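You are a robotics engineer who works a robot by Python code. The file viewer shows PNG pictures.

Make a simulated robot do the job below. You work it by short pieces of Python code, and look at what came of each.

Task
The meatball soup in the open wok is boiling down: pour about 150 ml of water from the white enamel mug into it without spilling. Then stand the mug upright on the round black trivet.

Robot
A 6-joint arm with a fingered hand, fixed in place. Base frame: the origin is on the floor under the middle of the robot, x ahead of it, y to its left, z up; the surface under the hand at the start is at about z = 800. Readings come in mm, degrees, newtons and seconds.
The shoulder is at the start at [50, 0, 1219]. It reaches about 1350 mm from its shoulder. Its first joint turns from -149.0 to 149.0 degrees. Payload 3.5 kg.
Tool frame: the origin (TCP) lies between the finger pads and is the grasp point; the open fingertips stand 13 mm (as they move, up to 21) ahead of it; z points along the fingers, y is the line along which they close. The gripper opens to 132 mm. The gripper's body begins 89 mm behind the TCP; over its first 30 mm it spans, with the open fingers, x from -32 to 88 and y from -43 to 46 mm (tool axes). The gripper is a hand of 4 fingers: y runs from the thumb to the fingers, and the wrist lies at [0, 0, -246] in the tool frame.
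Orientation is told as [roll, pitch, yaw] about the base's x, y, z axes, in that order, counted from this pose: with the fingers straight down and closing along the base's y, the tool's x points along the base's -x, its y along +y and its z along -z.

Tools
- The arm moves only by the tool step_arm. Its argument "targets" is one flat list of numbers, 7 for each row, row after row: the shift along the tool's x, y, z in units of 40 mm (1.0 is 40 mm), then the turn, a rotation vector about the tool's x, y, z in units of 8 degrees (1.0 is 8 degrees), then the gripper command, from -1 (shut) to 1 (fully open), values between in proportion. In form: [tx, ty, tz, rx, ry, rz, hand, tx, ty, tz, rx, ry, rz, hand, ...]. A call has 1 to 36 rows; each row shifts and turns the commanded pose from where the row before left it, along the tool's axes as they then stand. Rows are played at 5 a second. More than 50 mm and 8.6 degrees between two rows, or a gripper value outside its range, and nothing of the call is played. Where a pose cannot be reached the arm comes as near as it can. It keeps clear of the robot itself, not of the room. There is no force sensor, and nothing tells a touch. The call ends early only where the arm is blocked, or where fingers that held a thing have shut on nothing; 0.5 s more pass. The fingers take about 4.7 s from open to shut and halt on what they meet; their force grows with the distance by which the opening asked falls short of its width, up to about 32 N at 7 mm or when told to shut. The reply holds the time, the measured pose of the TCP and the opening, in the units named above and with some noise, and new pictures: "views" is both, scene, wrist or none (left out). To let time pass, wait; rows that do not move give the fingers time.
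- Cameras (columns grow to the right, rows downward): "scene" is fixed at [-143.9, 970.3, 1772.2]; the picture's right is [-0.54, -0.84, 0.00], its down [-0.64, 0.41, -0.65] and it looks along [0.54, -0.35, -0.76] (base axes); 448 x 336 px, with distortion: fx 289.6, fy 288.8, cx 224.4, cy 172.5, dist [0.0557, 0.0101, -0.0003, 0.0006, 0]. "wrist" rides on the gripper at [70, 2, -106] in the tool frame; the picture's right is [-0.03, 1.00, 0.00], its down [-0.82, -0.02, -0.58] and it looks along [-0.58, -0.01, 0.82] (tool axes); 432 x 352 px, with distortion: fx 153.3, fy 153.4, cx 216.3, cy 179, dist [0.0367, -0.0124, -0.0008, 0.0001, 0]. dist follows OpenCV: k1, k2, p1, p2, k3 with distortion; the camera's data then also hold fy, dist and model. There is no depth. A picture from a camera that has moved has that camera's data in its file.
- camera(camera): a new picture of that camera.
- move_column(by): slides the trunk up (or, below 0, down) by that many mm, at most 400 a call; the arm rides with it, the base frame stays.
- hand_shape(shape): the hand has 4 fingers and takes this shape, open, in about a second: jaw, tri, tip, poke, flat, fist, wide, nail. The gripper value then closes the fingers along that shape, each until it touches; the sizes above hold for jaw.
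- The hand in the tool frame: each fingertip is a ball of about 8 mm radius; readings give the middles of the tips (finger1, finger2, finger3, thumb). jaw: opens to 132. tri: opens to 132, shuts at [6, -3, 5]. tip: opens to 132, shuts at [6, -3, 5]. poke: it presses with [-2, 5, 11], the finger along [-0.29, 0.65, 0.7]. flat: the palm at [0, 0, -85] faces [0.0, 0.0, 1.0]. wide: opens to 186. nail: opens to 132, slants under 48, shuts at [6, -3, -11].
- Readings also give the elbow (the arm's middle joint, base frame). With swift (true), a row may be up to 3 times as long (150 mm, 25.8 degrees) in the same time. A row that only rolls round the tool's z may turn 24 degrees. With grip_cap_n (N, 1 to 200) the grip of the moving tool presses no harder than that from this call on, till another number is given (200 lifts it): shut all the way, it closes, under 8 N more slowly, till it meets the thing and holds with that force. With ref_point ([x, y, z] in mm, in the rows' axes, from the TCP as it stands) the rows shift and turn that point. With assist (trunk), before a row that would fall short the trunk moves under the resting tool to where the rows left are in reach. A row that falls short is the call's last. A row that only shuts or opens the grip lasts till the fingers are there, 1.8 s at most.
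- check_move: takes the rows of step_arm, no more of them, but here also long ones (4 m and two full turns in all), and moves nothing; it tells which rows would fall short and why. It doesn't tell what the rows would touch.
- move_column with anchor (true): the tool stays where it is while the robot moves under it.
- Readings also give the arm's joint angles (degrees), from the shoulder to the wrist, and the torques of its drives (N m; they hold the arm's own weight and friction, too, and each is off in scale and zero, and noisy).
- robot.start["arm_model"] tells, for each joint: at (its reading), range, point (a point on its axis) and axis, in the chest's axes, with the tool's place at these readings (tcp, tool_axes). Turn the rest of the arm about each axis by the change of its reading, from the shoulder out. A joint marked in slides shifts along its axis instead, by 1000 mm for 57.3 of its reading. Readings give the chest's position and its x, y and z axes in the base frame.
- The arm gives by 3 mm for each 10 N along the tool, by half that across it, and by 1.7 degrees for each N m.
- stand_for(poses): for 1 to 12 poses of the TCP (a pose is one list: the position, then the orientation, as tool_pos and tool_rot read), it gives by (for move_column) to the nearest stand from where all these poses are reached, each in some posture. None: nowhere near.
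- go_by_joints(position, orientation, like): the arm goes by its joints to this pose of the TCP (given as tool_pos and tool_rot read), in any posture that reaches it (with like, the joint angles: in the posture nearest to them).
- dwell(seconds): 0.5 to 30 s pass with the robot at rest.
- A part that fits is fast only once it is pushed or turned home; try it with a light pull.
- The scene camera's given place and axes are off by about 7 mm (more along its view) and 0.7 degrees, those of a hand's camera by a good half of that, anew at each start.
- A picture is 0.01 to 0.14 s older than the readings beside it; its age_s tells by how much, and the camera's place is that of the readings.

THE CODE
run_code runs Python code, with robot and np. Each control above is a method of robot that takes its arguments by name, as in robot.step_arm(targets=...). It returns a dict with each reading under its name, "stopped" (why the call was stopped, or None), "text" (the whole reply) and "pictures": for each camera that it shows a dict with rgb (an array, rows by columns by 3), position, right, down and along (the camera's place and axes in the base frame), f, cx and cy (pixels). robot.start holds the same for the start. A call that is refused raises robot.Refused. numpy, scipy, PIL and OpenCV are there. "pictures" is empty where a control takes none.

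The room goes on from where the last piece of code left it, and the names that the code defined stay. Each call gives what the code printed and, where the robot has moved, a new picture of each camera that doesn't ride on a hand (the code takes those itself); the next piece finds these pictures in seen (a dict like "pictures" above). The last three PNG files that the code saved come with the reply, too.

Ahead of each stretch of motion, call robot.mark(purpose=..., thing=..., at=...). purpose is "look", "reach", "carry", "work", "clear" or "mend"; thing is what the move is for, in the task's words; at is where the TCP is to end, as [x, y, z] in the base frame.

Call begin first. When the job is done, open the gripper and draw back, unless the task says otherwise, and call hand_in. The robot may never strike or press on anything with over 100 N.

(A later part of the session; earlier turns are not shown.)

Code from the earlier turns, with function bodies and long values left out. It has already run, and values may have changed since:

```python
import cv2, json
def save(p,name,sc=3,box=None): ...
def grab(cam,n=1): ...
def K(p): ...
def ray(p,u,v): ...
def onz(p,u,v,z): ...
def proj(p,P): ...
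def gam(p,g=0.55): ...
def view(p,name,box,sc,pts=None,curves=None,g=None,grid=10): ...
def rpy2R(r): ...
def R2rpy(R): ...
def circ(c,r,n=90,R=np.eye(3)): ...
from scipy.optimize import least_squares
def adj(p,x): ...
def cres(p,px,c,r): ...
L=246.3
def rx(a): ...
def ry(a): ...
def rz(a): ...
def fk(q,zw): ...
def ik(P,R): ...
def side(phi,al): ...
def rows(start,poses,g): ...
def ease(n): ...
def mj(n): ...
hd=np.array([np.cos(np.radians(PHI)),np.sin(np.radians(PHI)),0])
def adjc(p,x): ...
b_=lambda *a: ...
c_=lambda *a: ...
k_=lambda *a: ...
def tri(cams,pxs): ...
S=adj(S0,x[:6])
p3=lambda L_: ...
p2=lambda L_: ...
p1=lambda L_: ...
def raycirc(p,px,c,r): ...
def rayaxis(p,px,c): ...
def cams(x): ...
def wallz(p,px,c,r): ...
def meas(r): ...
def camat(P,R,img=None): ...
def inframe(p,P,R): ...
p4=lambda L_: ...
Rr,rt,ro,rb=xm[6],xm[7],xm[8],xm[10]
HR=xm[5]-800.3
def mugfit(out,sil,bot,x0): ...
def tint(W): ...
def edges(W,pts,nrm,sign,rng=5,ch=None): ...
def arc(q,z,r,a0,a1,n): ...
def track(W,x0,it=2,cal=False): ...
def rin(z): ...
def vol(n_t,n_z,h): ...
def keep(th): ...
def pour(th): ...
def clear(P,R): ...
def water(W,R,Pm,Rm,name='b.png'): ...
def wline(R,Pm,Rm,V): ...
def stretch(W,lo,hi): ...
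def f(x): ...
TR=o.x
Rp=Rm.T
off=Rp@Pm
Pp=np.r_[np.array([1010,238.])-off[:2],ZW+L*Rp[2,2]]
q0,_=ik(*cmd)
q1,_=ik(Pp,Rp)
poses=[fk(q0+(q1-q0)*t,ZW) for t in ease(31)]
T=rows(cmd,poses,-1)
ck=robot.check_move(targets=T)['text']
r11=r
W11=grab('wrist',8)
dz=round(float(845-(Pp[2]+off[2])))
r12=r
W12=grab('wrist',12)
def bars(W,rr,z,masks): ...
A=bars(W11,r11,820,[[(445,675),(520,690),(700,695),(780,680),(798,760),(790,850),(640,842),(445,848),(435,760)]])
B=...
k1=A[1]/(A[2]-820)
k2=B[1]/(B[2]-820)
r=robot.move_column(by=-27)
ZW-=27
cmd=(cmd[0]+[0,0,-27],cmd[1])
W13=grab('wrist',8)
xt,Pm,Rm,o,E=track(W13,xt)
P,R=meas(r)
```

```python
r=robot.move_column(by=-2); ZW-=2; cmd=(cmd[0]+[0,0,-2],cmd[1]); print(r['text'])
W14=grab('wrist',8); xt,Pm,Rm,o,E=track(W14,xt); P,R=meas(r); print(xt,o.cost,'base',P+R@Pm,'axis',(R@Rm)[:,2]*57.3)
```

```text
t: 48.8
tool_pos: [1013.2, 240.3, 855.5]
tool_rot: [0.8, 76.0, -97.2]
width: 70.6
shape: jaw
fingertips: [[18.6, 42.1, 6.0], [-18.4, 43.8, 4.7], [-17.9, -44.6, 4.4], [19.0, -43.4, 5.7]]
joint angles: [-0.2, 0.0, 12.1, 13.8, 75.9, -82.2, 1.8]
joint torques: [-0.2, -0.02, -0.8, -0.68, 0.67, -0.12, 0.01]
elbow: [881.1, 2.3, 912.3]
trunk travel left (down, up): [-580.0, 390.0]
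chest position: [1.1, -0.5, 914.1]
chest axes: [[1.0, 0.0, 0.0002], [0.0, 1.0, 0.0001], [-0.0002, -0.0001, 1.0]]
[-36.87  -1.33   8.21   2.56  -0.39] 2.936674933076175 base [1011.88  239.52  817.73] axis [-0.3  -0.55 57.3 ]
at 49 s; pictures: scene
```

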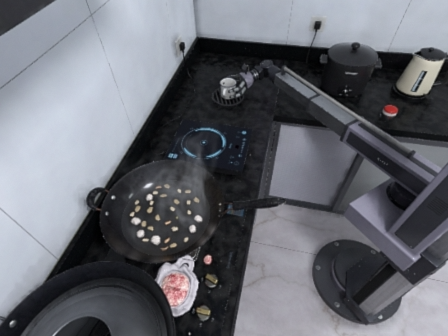

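```python
Pb=cmd[0]-85*hd
poses=[cmd]+[(cmd[0]+(Pb-cmd[0])*t,cmd[1]) for t in mj(9)]
robot.mark(purpose='clear',thing='white enamel mug',at=[float(Pb[0]),float(Pb[1]),float(Pb[2]+120)])
r=robot.step_arm(targets=rows(cmd,poses,1)); cmd=poses[-1]; print(r['stopped'],r['width'])
assert r['stopped'] is None and r['width']>120
r=robot.move_column(by=120); print(r['text'])
W15=grab('wrist',8); S15=grab('scene',8); w=camat(*meas(r))
view(W15,'a.png',(130,130,300,280),7,g=.7,curves=[proj(w,circ([1011.5,239.5,817.7+HR],Rr))])
save(gam(S15,.6),'s.png',3); save(gam(W15,.7),'w.png',3)
```

```text
rows 10 max mm 17.6 max deg 0.0
None 131.4
t: 54.4
tool_pos: [1000.9, 155.0, 975.7]
tool_rot: [0.7, 75.8, -97.1]
width: 131.4
shape: jaw
fingertips: [[17.6, 73.8, 4.9], [-18.8, 73.5, 5.1], [-18.2, -74.6, 4.9], [19.9, -73.7, 5.2]]
joint angles: [5.1, 0.0, 11.8, 13.5, 75.8, -87.3, 0.5]
joint torques: [-0.02, -0.03, -0.29, -0.19, 0.99, 0.04, 0.03]
elbow: [870.9, -74.4, 1036.8]
trunk travel left (down, up): [-700.0, 270.0]
chest position: [-0.9, 0.6, 1036.2]
chest axes: [[1.0, 0.0, 0.0002], [0.0, 1.0, 0.0], [-0.0002, 0.0, 1.0]]
at 54 s; pictures: scene, a.png, s.png, w.png
```

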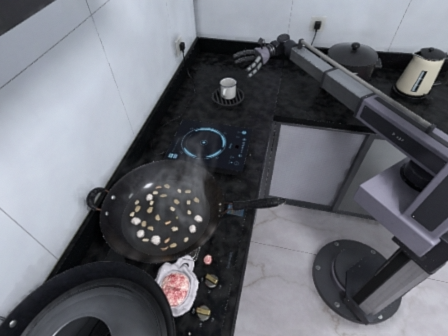

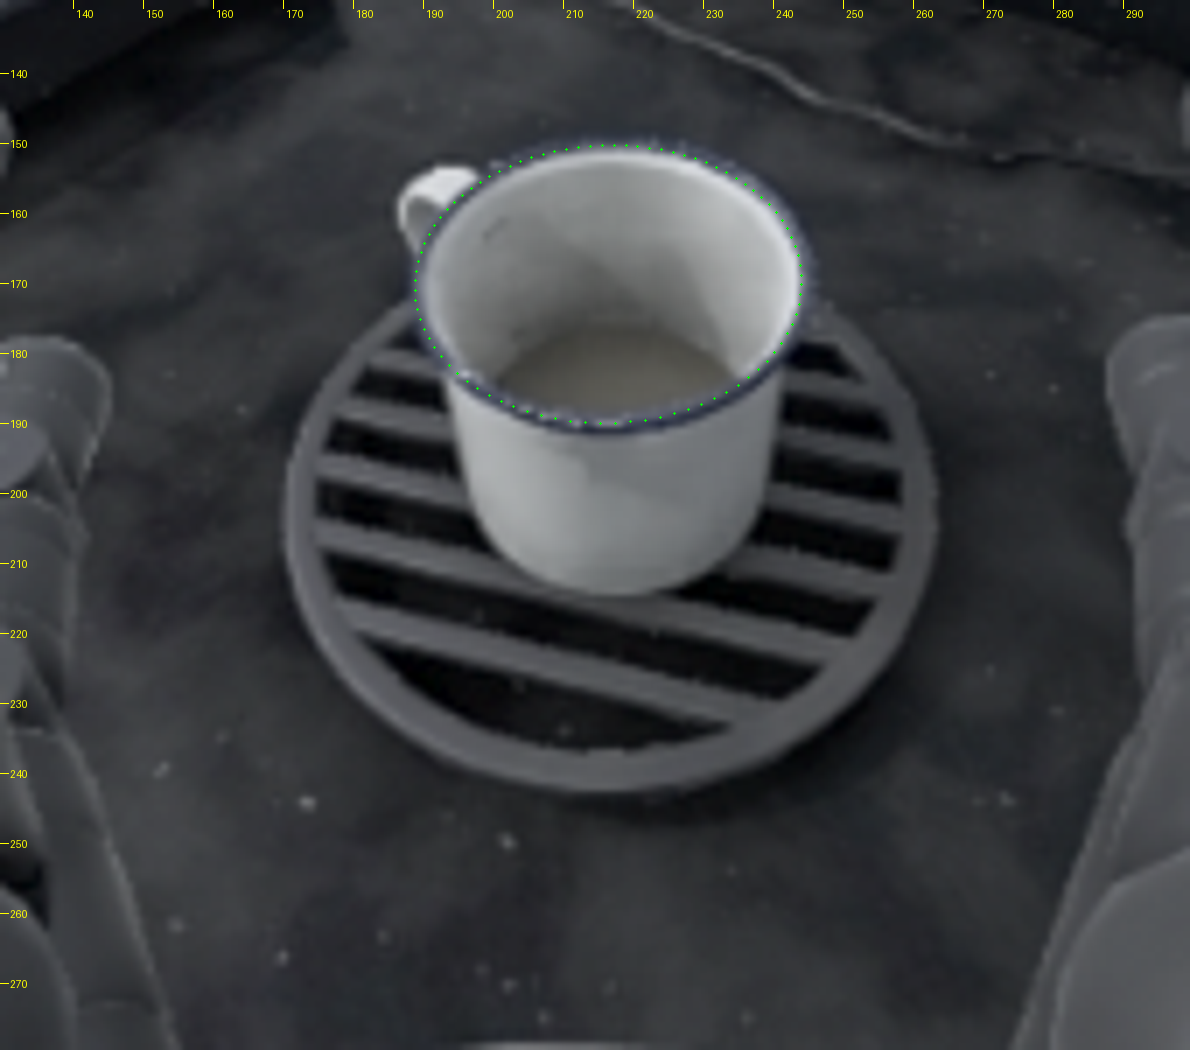

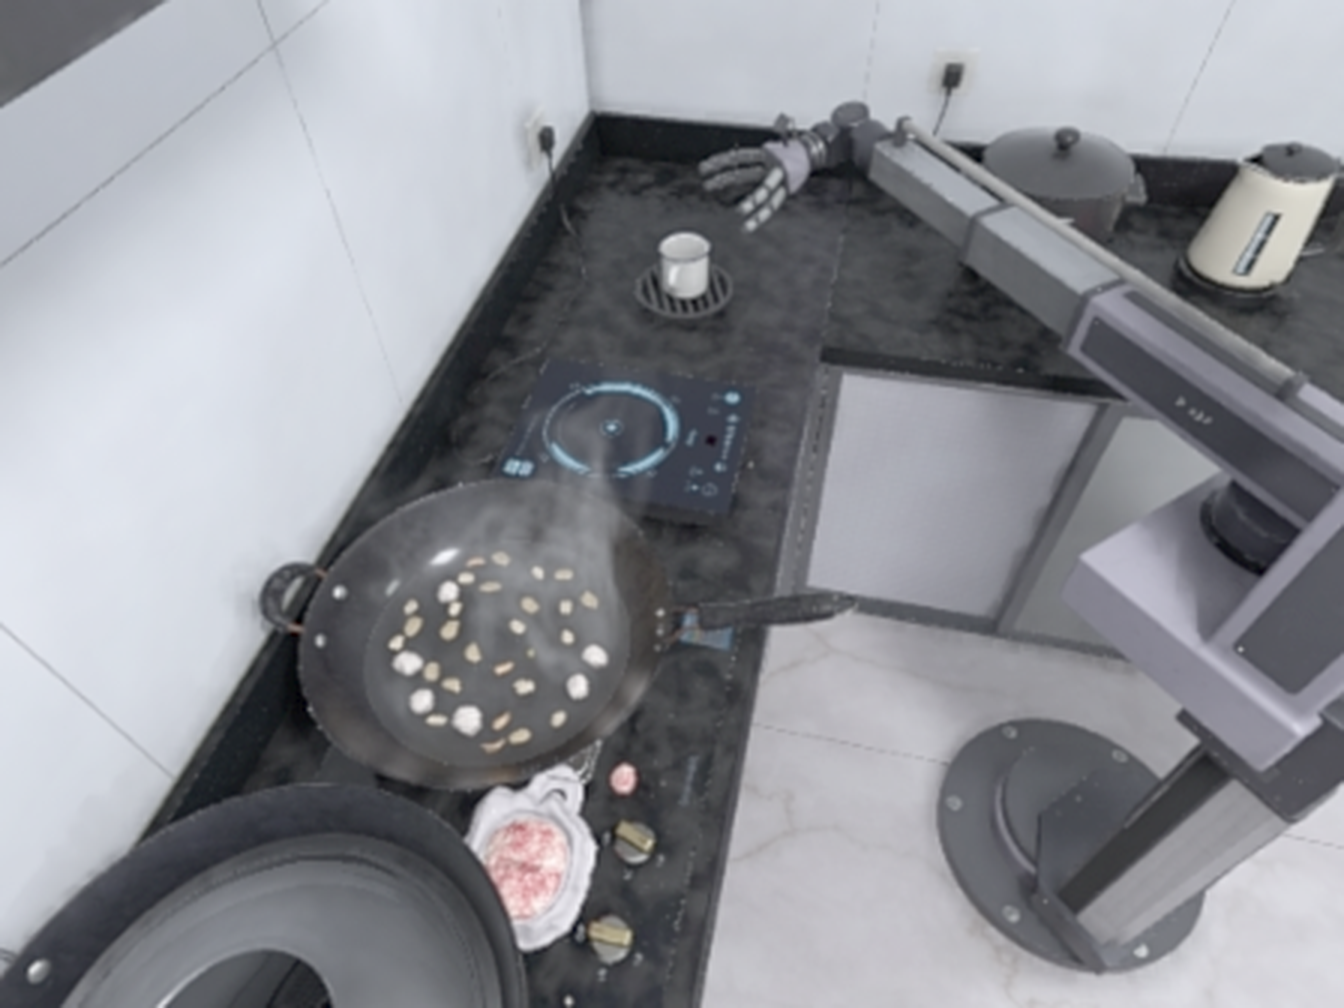

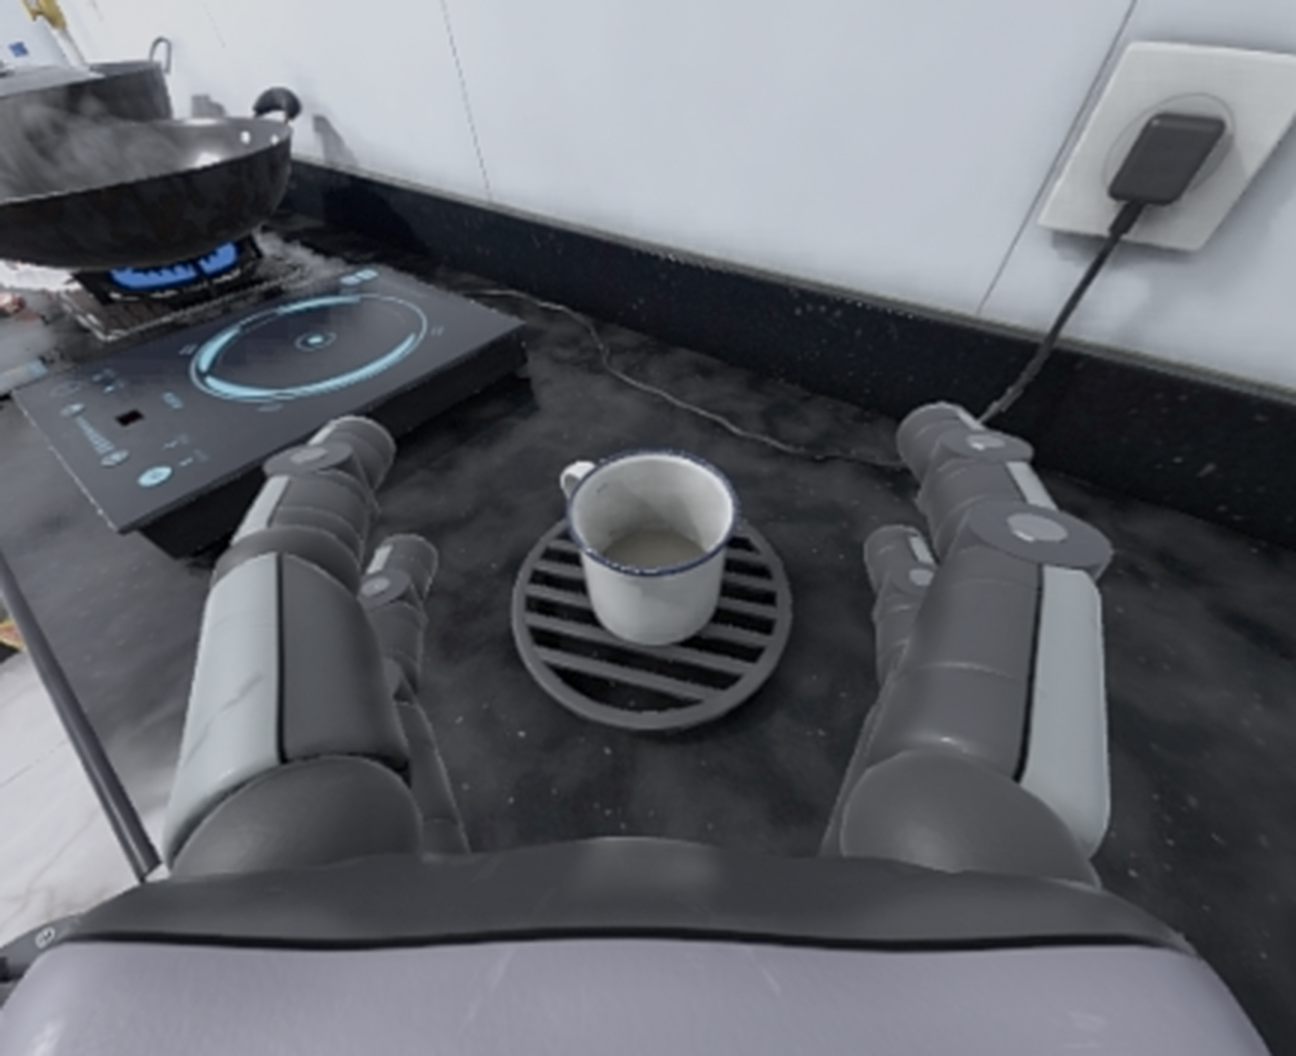

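Request:
hand_in()

```text
Handed in.
```

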